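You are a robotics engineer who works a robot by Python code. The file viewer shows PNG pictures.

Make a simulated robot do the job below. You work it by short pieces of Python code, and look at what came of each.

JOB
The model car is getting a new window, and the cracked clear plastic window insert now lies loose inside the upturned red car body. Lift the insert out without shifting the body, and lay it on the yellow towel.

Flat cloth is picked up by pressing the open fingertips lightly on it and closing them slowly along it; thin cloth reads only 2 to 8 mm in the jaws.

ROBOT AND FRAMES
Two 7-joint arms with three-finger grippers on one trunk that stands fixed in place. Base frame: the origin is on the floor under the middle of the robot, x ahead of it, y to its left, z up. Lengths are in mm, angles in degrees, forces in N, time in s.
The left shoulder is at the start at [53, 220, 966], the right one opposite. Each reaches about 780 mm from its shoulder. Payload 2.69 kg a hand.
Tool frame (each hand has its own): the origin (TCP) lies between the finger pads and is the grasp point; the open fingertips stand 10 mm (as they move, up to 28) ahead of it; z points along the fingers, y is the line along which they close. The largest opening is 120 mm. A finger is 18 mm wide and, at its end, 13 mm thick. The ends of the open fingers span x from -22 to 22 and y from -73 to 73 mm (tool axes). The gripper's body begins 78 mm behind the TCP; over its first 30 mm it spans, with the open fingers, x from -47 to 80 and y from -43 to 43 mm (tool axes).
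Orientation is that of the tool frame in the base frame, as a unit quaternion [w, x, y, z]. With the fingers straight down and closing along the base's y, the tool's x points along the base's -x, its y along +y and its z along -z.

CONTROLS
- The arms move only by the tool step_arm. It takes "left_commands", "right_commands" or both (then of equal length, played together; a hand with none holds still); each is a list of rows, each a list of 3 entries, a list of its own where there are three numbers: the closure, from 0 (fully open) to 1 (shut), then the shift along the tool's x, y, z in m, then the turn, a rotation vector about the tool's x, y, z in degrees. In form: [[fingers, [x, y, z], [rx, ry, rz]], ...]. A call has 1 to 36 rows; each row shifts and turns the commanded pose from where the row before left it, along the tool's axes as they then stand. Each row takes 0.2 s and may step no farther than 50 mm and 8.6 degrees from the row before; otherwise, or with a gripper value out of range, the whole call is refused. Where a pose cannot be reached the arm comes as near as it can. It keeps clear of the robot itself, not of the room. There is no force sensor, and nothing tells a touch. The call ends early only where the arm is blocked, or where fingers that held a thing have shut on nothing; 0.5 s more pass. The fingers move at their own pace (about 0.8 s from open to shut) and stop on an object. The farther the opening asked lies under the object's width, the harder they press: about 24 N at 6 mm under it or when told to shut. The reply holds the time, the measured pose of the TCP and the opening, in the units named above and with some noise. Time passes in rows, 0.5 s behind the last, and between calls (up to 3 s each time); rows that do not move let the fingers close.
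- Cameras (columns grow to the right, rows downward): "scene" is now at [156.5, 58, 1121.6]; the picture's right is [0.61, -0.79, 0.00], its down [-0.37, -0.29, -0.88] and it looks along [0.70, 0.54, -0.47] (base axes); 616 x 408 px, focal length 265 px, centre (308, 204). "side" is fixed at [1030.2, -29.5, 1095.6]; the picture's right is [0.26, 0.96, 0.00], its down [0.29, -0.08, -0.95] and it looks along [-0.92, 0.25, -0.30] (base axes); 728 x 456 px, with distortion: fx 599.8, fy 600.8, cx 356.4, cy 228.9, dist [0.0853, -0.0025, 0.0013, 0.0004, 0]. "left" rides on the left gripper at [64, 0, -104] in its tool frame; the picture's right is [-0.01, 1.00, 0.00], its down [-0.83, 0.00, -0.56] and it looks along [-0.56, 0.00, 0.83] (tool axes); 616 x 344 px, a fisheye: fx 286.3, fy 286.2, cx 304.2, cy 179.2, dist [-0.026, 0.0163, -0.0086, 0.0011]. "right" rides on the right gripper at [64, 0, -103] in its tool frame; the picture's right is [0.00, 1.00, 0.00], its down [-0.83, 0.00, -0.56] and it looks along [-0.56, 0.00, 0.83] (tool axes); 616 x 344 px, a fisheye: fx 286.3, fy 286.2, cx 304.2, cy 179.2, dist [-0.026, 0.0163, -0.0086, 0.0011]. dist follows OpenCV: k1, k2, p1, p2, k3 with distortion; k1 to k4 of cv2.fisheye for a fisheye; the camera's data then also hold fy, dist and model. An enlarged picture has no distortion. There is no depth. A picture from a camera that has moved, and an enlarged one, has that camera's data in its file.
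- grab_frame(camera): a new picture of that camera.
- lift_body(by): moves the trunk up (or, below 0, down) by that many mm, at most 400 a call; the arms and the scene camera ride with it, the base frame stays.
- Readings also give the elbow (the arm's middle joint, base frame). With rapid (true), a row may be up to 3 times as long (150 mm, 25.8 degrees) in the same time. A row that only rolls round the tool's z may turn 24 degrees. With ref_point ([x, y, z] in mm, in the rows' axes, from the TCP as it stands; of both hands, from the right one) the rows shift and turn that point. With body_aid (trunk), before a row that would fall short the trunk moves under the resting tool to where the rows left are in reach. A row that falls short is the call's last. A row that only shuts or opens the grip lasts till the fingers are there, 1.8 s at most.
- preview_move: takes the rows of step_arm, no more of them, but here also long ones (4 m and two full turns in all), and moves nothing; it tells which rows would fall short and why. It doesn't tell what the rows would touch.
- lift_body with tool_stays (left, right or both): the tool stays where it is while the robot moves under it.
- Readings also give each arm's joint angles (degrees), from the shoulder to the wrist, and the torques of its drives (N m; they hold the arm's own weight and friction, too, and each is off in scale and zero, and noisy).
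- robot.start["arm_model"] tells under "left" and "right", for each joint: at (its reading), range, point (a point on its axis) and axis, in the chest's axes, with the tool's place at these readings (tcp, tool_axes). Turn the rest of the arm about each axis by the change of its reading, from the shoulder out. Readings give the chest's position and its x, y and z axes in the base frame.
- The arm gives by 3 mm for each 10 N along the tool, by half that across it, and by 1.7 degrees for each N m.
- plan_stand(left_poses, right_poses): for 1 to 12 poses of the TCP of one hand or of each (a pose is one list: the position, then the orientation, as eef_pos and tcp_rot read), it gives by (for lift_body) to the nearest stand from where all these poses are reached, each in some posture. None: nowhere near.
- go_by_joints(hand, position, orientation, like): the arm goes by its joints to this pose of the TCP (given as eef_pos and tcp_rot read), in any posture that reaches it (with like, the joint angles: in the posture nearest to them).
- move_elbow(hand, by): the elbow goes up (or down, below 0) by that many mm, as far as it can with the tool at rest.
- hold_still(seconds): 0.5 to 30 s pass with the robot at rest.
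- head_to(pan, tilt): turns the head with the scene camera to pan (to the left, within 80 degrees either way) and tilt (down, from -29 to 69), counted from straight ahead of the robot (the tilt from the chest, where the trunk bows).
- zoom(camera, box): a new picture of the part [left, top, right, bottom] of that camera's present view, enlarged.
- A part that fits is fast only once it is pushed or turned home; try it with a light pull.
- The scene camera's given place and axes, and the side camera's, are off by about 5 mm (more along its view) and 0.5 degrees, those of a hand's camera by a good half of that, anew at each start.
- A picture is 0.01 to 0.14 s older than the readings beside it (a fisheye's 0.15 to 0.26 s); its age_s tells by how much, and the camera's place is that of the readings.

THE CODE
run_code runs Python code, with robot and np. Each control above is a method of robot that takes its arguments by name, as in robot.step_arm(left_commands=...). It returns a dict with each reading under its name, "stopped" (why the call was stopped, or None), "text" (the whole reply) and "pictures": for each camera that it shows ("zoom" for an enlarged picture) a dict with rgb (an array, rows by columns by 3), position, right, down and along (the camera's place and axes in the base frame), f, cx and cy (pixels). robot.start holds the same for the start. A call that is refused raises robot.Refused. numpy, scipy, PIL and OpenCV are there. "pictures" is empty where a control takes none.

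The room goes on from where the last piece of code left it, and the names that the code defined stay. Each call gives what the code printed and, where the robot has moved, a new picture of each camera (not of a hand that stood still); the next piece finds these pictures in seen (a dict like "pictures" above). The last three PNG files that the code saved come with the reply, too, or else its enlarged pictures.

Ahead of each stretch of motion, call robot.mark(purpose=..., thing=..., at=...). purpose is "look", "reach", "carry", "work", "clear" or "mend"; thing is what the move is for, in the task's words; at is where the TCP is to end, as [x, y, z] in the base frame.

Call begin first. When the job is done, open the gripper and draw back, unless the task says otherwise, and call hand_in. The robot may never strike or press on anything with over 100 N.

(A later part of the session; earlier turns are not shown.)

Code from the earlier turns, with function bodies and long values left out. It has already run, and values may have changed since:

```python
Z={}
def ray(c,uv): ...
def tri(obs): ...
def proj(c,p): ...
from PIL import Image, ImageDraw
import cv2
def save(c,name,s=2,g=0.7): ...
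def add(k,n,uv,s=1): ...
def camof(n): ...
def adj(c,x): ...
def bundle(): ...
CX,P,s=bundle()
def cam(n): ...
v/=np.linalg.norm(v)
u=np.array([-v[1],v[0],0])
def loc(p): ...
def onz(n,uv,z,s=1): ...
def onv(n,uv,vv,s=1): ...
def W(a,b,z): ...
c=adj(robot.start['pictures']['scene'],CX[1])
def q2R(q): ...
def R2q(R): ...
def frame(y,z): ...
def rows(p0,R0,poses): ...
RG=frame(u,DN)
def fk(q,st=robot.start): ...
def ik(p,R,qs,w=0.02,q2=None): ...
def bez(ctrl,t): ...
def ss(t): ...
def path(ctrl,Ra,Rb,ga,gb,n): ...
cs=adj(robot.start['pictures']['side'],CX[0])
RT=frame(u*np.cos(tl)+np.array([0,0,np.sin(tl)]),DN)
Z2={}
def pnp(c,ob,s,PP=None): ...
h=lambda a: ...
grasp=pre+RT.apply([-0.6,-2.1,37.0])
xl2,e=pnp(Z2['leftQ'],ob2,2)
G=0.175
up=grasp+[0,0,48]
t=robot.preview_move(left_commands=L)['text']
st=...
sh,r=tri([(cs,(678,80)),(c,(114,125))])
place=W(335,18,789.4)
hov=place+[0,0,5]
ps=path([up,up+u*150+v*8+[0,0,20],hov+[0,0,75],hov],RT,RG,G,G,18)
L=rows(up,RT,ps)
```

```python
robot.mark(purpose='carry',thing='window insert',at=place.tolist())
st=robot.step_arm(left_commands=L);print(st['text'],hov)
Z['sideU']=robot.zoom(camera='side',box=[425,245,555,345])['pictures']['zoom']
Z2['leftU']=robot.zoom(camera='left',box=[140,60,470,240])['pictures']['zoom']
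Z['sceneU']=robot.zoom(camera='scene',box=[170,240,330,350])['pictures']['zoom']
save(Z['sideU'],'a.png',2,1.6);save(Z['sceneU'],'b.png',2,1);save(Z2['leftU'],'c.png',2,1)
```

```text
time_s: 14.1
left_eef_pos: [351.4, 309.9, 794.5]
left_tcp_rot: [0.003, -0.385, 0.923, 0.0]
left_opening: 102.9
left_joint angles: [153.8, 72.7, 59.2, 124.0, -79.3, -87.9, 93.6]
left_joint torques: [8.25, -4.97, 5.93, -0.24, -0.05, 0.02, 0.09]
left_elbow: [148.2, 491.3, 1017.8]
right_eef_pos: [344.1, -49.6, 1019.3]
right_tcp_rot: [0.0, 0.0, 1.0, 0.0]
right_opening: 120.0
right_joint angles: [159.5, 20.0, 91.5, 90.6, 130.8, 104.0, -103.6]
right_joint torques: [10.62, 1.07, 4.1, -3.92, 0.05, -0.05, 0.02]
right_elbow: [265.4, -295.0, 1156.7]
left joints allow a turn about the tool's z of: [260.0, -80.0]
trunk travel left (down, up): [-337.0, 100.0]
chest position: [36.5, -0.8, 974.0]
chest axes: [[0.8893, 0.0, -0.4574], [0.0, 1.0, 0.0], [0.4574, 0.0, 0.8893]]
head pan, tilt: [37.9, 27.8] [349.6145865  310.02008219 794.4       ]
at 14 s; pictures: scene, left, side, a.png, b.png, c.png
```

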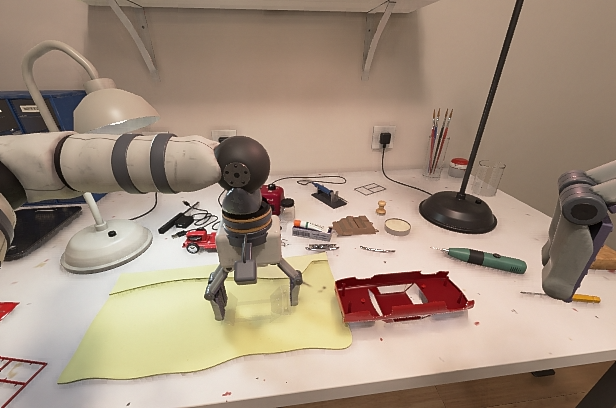

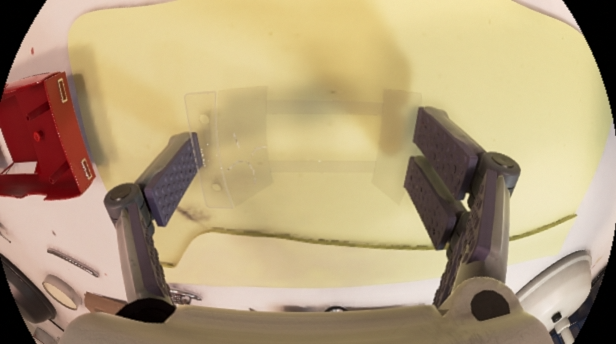

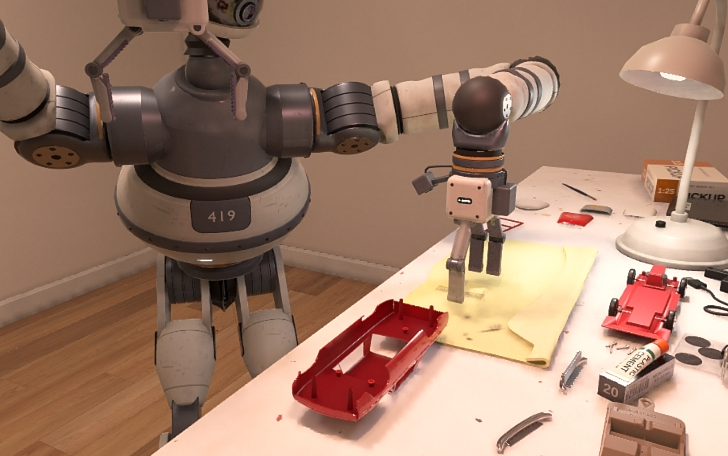

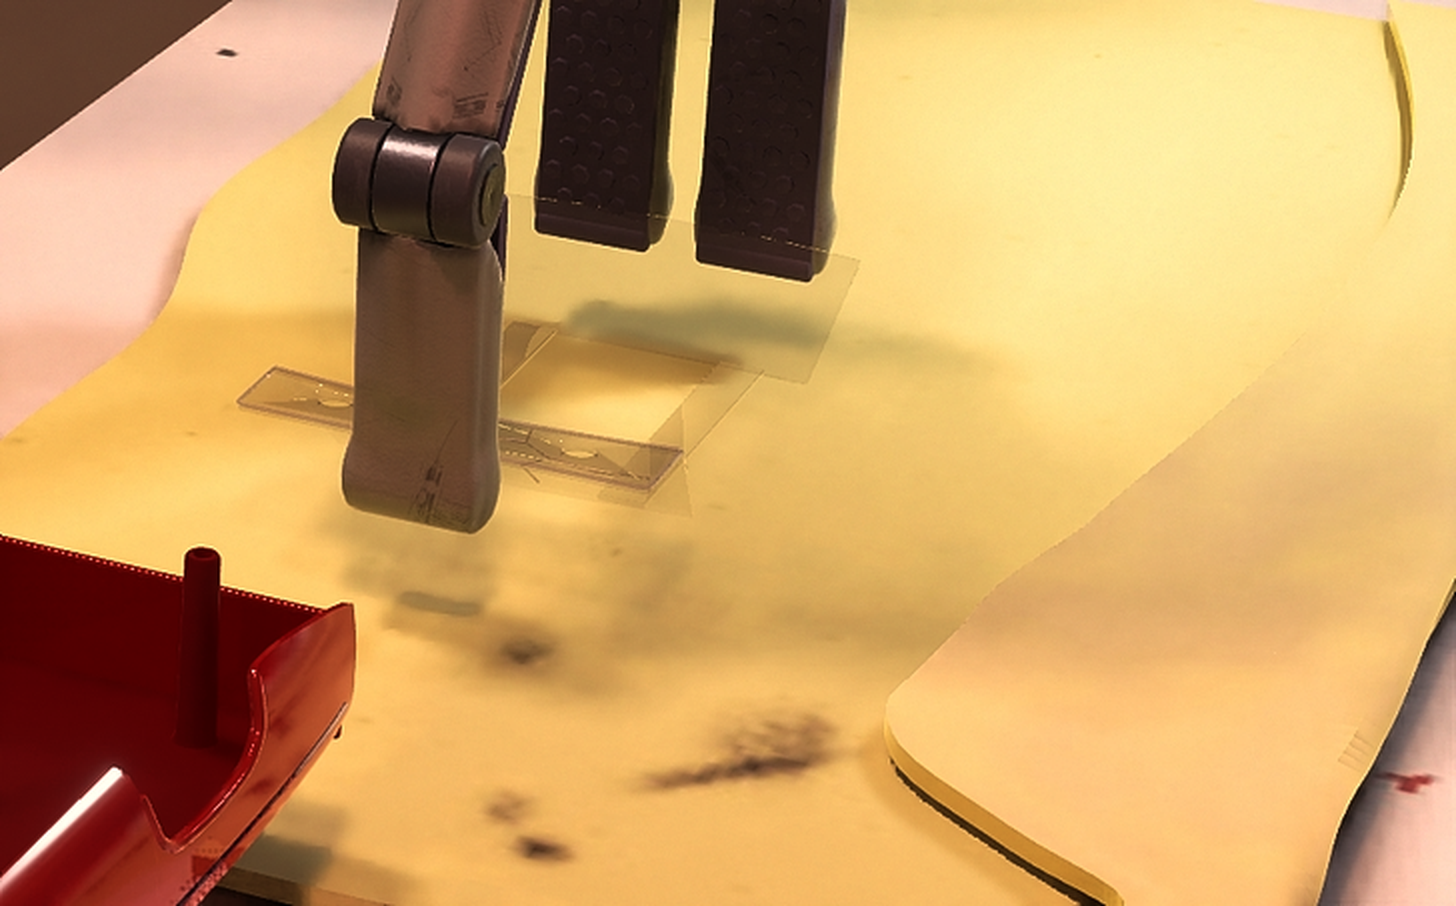

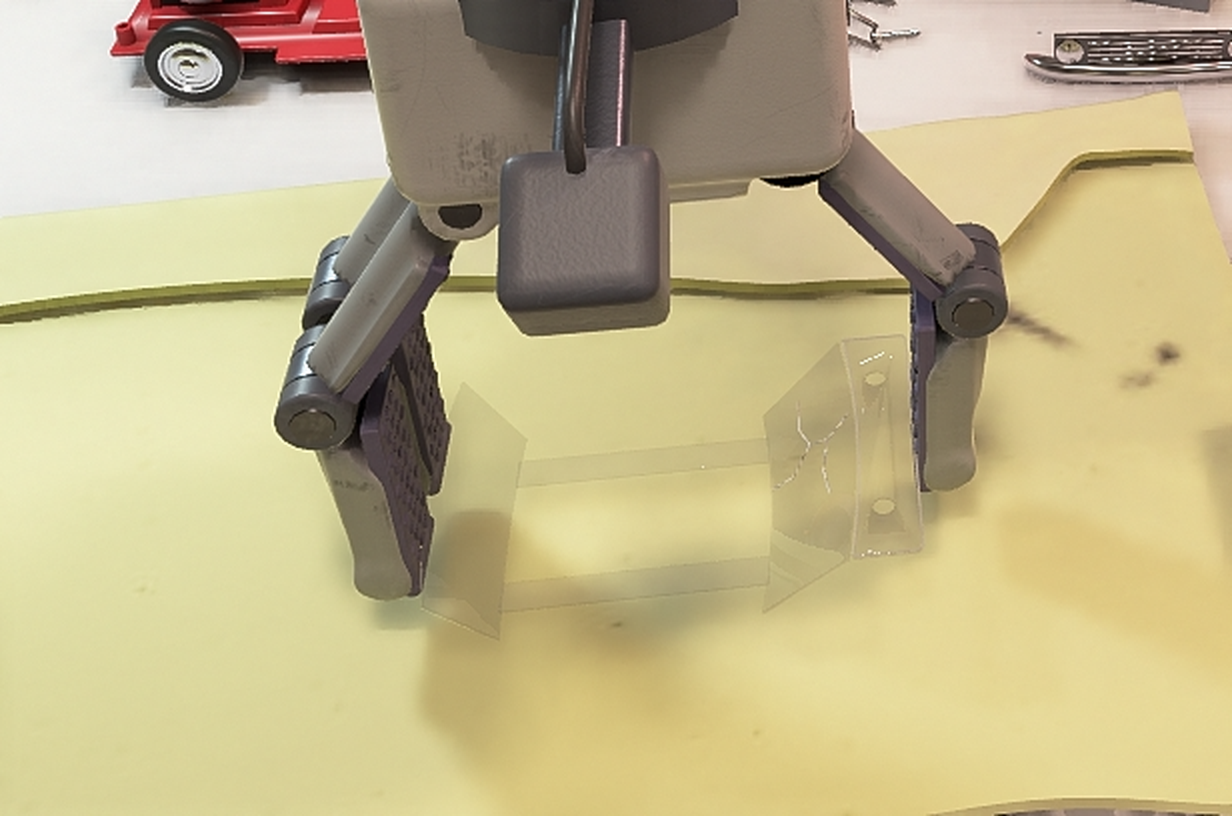

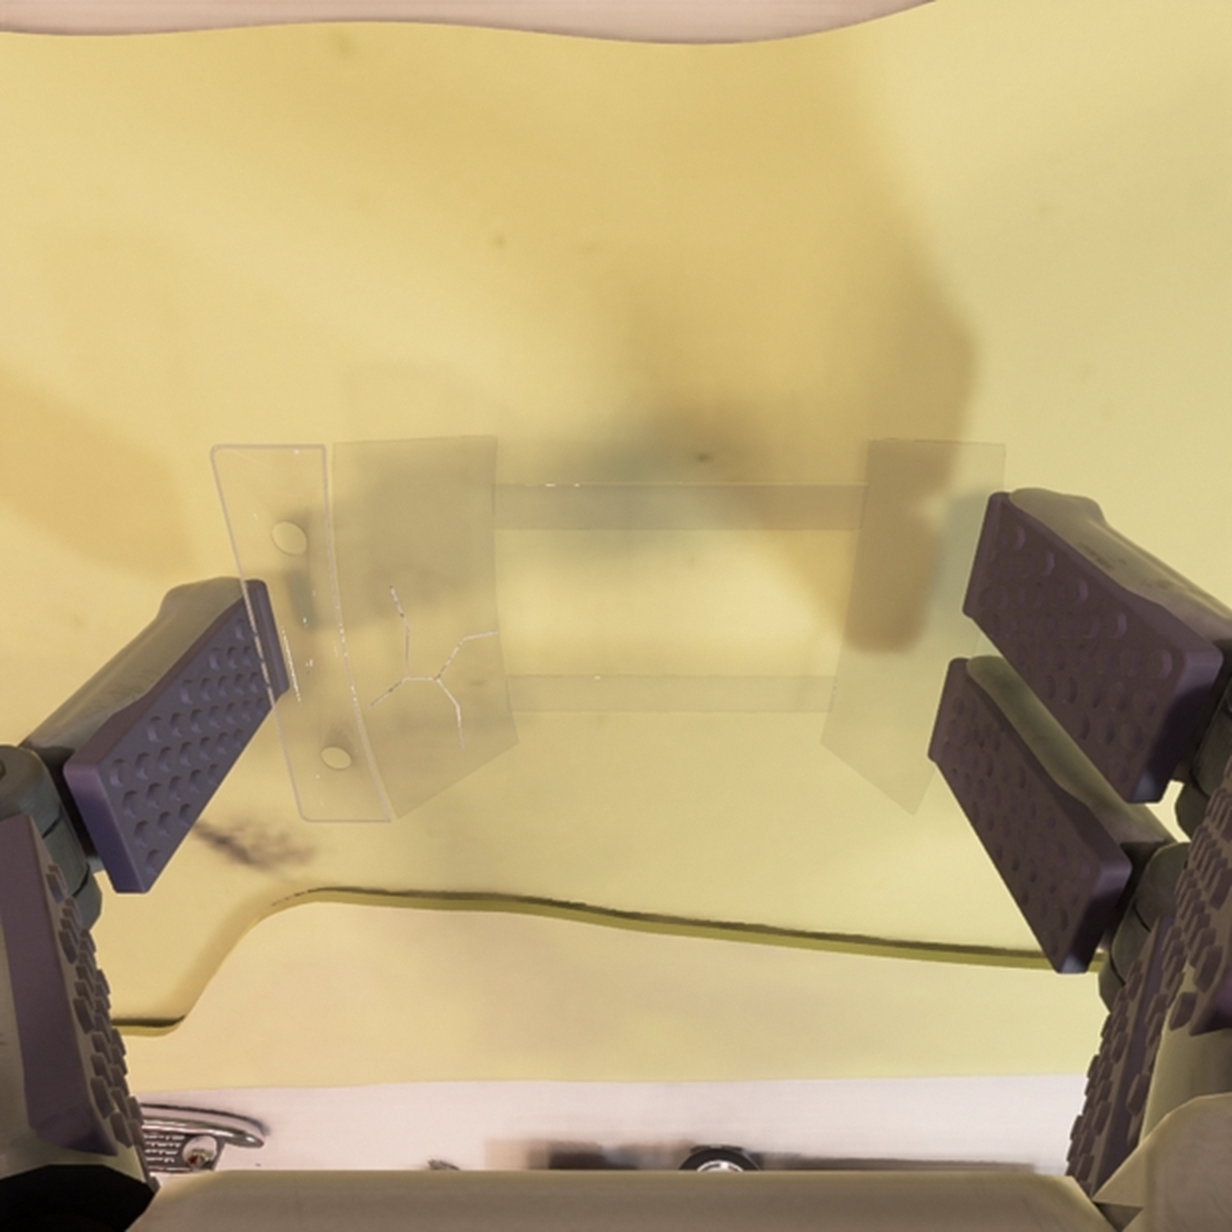

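```python
for k,a,b in [('F',(692,514),(764,413)),('J',(807,383),(527,441)),('H',(860,261),(463,382)),('hf',(578,453),(875,379)),('A',(236,405),(921,550)),('t2',(541,848),(1167,354)),('t4',(190,434),(756,734))]:
    p,r=tri([(cam('sideU'),h(a)),(cam('sceneU'),h(b))]);print(k,loc(p).round(1),r)
cw=adj(Z2['leftU'],xl2)
for k,a,n,b in [('t3',(703,458),'sideT',(354/1.6,293/1.6)),('t4',(499,242),'sideU',h((190,434))),('F',(519,742),'sideU',h((692,514))),('J',(821,742),'sideU',h((807,383)))]:
    p,r=tri([(cw,h(a)),(cam(n),b)]);print(k,loc(p).round(1),r)
```

```text
F [318.2  45.1 768.8] [0.5, 0.5]
J [372.9  44.7 768.3] [0.0, 0.0]
H [385.4  48.2 784.6] [0.3, 0.3]
hf [292.1  35.8 786.2] [0.1, 0.1]
A [284.9 -12.2 786.1] [0.1, 0.1]
t2 [220.4  57.1 763.6] [0.0, 0.0]
t4 [320.2 -33.5 763.6] [0.2, 0.2]
t3 [348.9  -6.  762.8] [1.8, 1.8]
t4 [319.3 -35.2 763.5] [1.8, 1.8]
F [317.8  43.5 767.6] [1.4, 1.4]
J [373.   43.6 767.2] [1.3, 1.3]
at 14 s; pictures: none, as the robot has not moved
```

```python
place=hov-[0,0,4.5]
robot.mark(purpose='carry',thing='window insert',at=place.tolist())
st=robot.step_arm(left_commands=rows(hov,RG,path([hov,place],RG,RG,G,G,3)));print(st['left_eef_pos'],st['left_opening'],st['stopped'])
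if st['stopped'] is None and abs(st['left_eef_pos'][2]-place[2])<1.5:
    away=place+[0,0,110]
    L=rows(place,RG,[(0.05,place,RG)]+path([place,away],RG,RG,0,0,8))
    t=robot.preview_move(left_commands=L)['text'];print(t)
    if t.startswith('every'):
        robot.mark(purpose='clear',thing='window insert',at=away.tolist())
        st=robot.step_arm(left_commands=L);print(st['text'])
a=robot.zoom(camera='side',box=[280,280,460,430])['pictures']['zoom']
for nm,(x0,y0,x1,y1) in {'rear':(430,50,610,175),'front':(120,360,340,430)}.items():
    g=lambda c_:c_['rgb'][y0:y1,x0:x1].astype(np.float32).mean(2)
    print(nm,cv2.phaseCorrelate(g(Z['side']),g(a),cv2.createHanningWindow((x1-x0,y1-y0),cv2.CV_32F)))
Image.fromarray(np.hstack([Z['side']['rgb'],a['rgb']])).save('c.png')
Z['sideV']=robot.zoom(camera='side',box=[425,245,555,345])['pictures']['zoom']
Z['sceneV']=robot.zoom(camera='scene',box=[170,240,330,350])['pictures']['zoom']
save(Z['sideV'],'a.png',2,1.6);save(Z['sceneV'],'b.png',2,1)
```

```text
[351.0, 309.1, 789.8] 102.9 None
every row is in reach
time_s: 17.8
left_eef_pos: [349.6, 308.6, 900.5]
left_tcp_rot: [0.002, -0.385, 0.923, 0.001]
left_opening: 119.9
left_joint angles: [160.1, 68.8, 72.0, 116.1, -66.8, -103.4, 92.8]
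left_joint torques: [7.92, -5.74, 5.55, -1.72, -0.04, 0.01, 0.04]
left_elbow: [153.8, 480.8, 1048.7]
right_eef_pos: [344.1, -49.6, 1019.2]
right_tcp_rot: [0.0, 0.0, 1.0, 0.0]
right_opening: 120.0
right_joint angles: [159.4, 20.0, 91.4, 90.6, 130.8, 103.9, -103.6]
right_joint torques: [10.26, 1.99, 4.26, -3.93, 0.07, -0.13, -0.01]
right_elbow: [265.4, -295.0, 1156.7]
left joints allow a turn about the tool's z of: [270.0, -80.0]
trunk travel left (down, up): [-337.0, 100.0]
chest position: [36.4, -0.8, 974.3]
chest axes: [[0.8895, 0.0, -0.4569], [0.0, 1.0, 0.0], [0.4569, 0.0, 0.8895]]
head pan, tilt: [37.9, 27.8]
rear ((0.04168419031572057, 0.6447470079273074), 1.0190435099283854)
front ((0.6087403764531842, 0.4575060872961032), 0.6596518829722463)
at 18 s; pictures: scene, left, side, c.png, a.png, b.png
```

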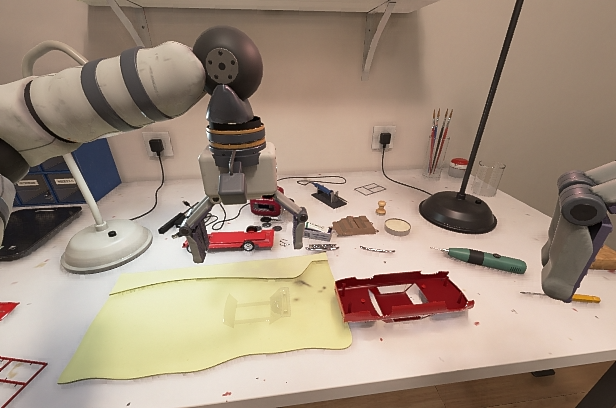

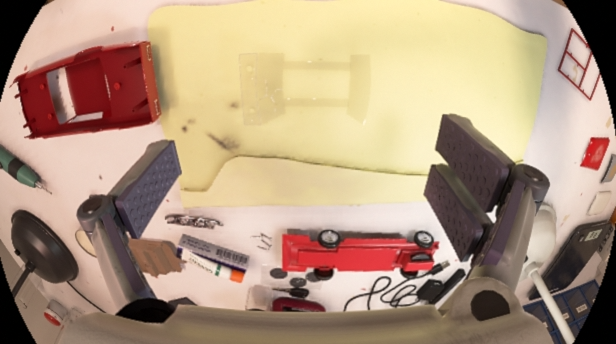

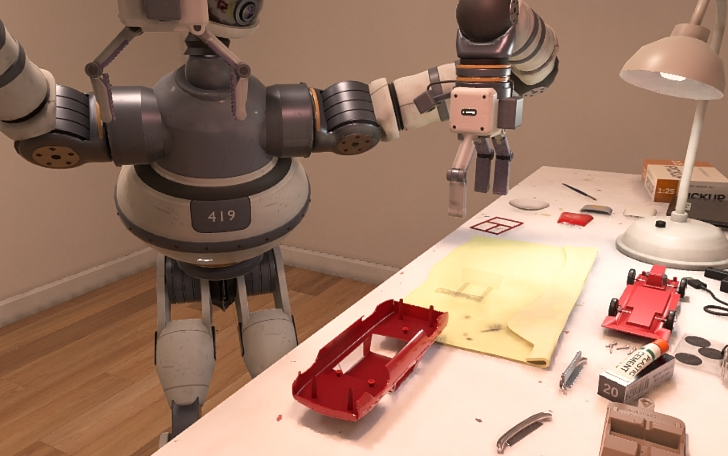

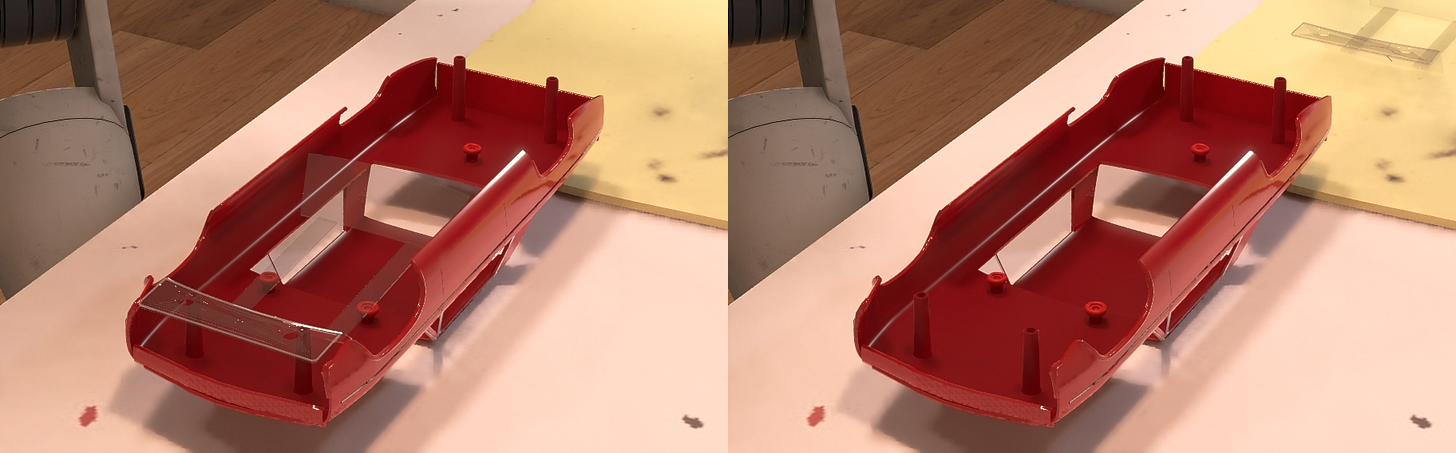

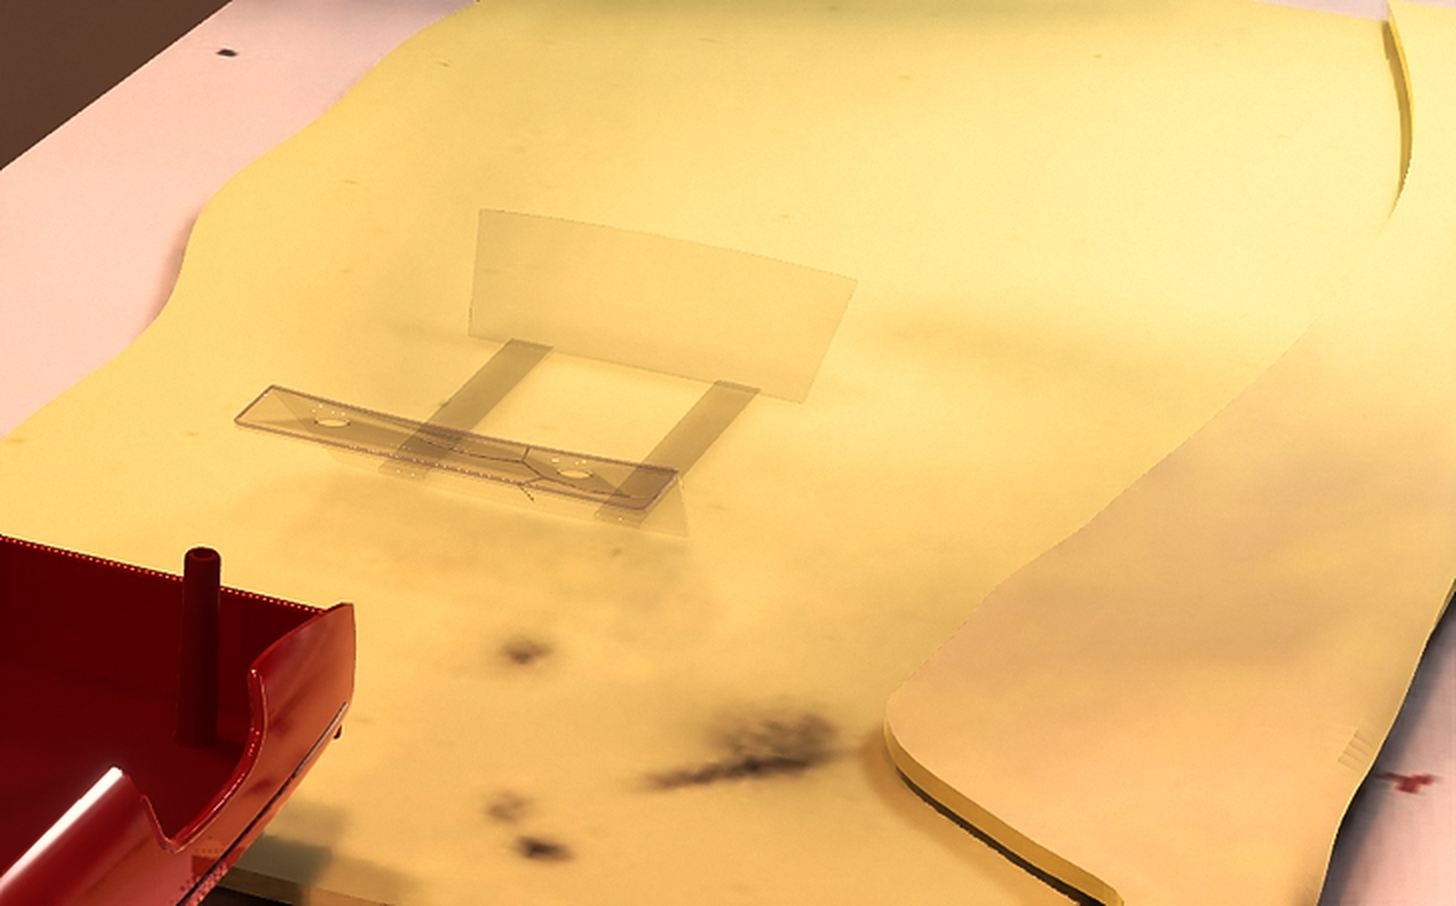

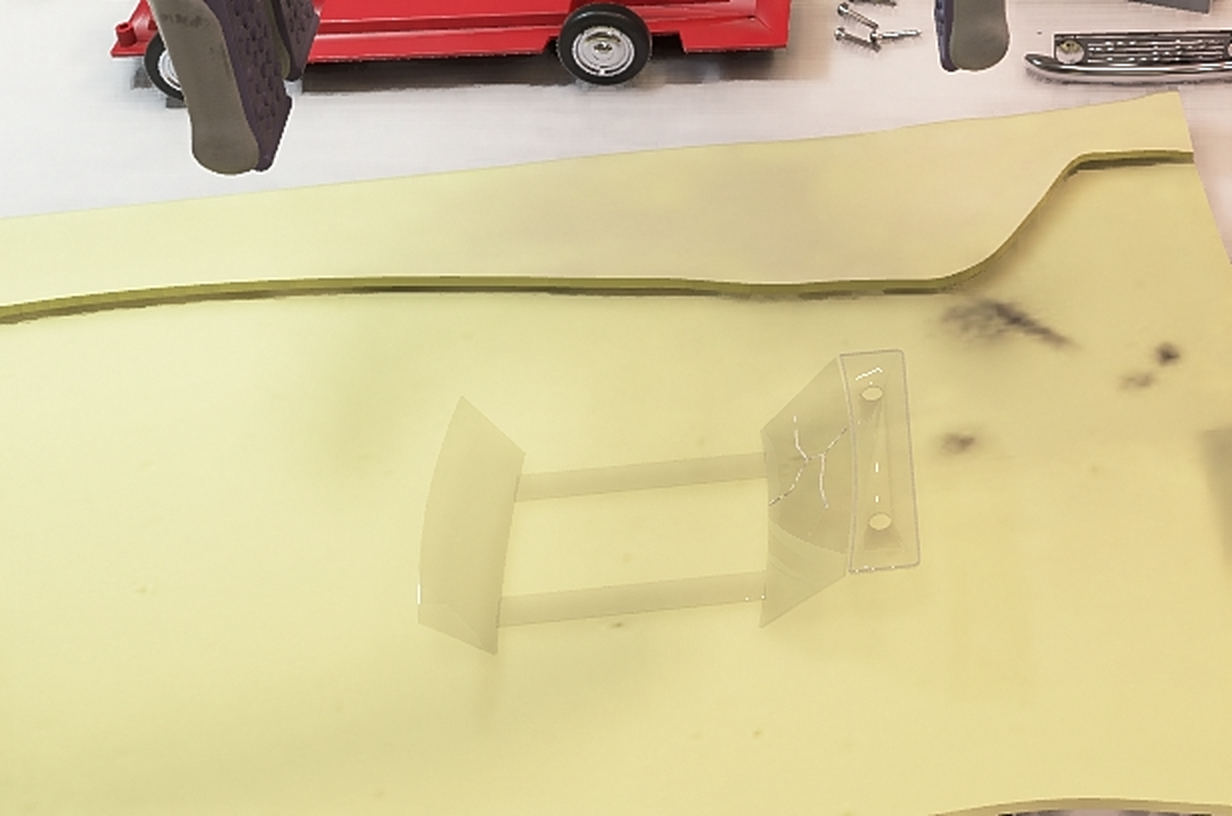

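Request:
hand_in()

```text
Handed in.
```

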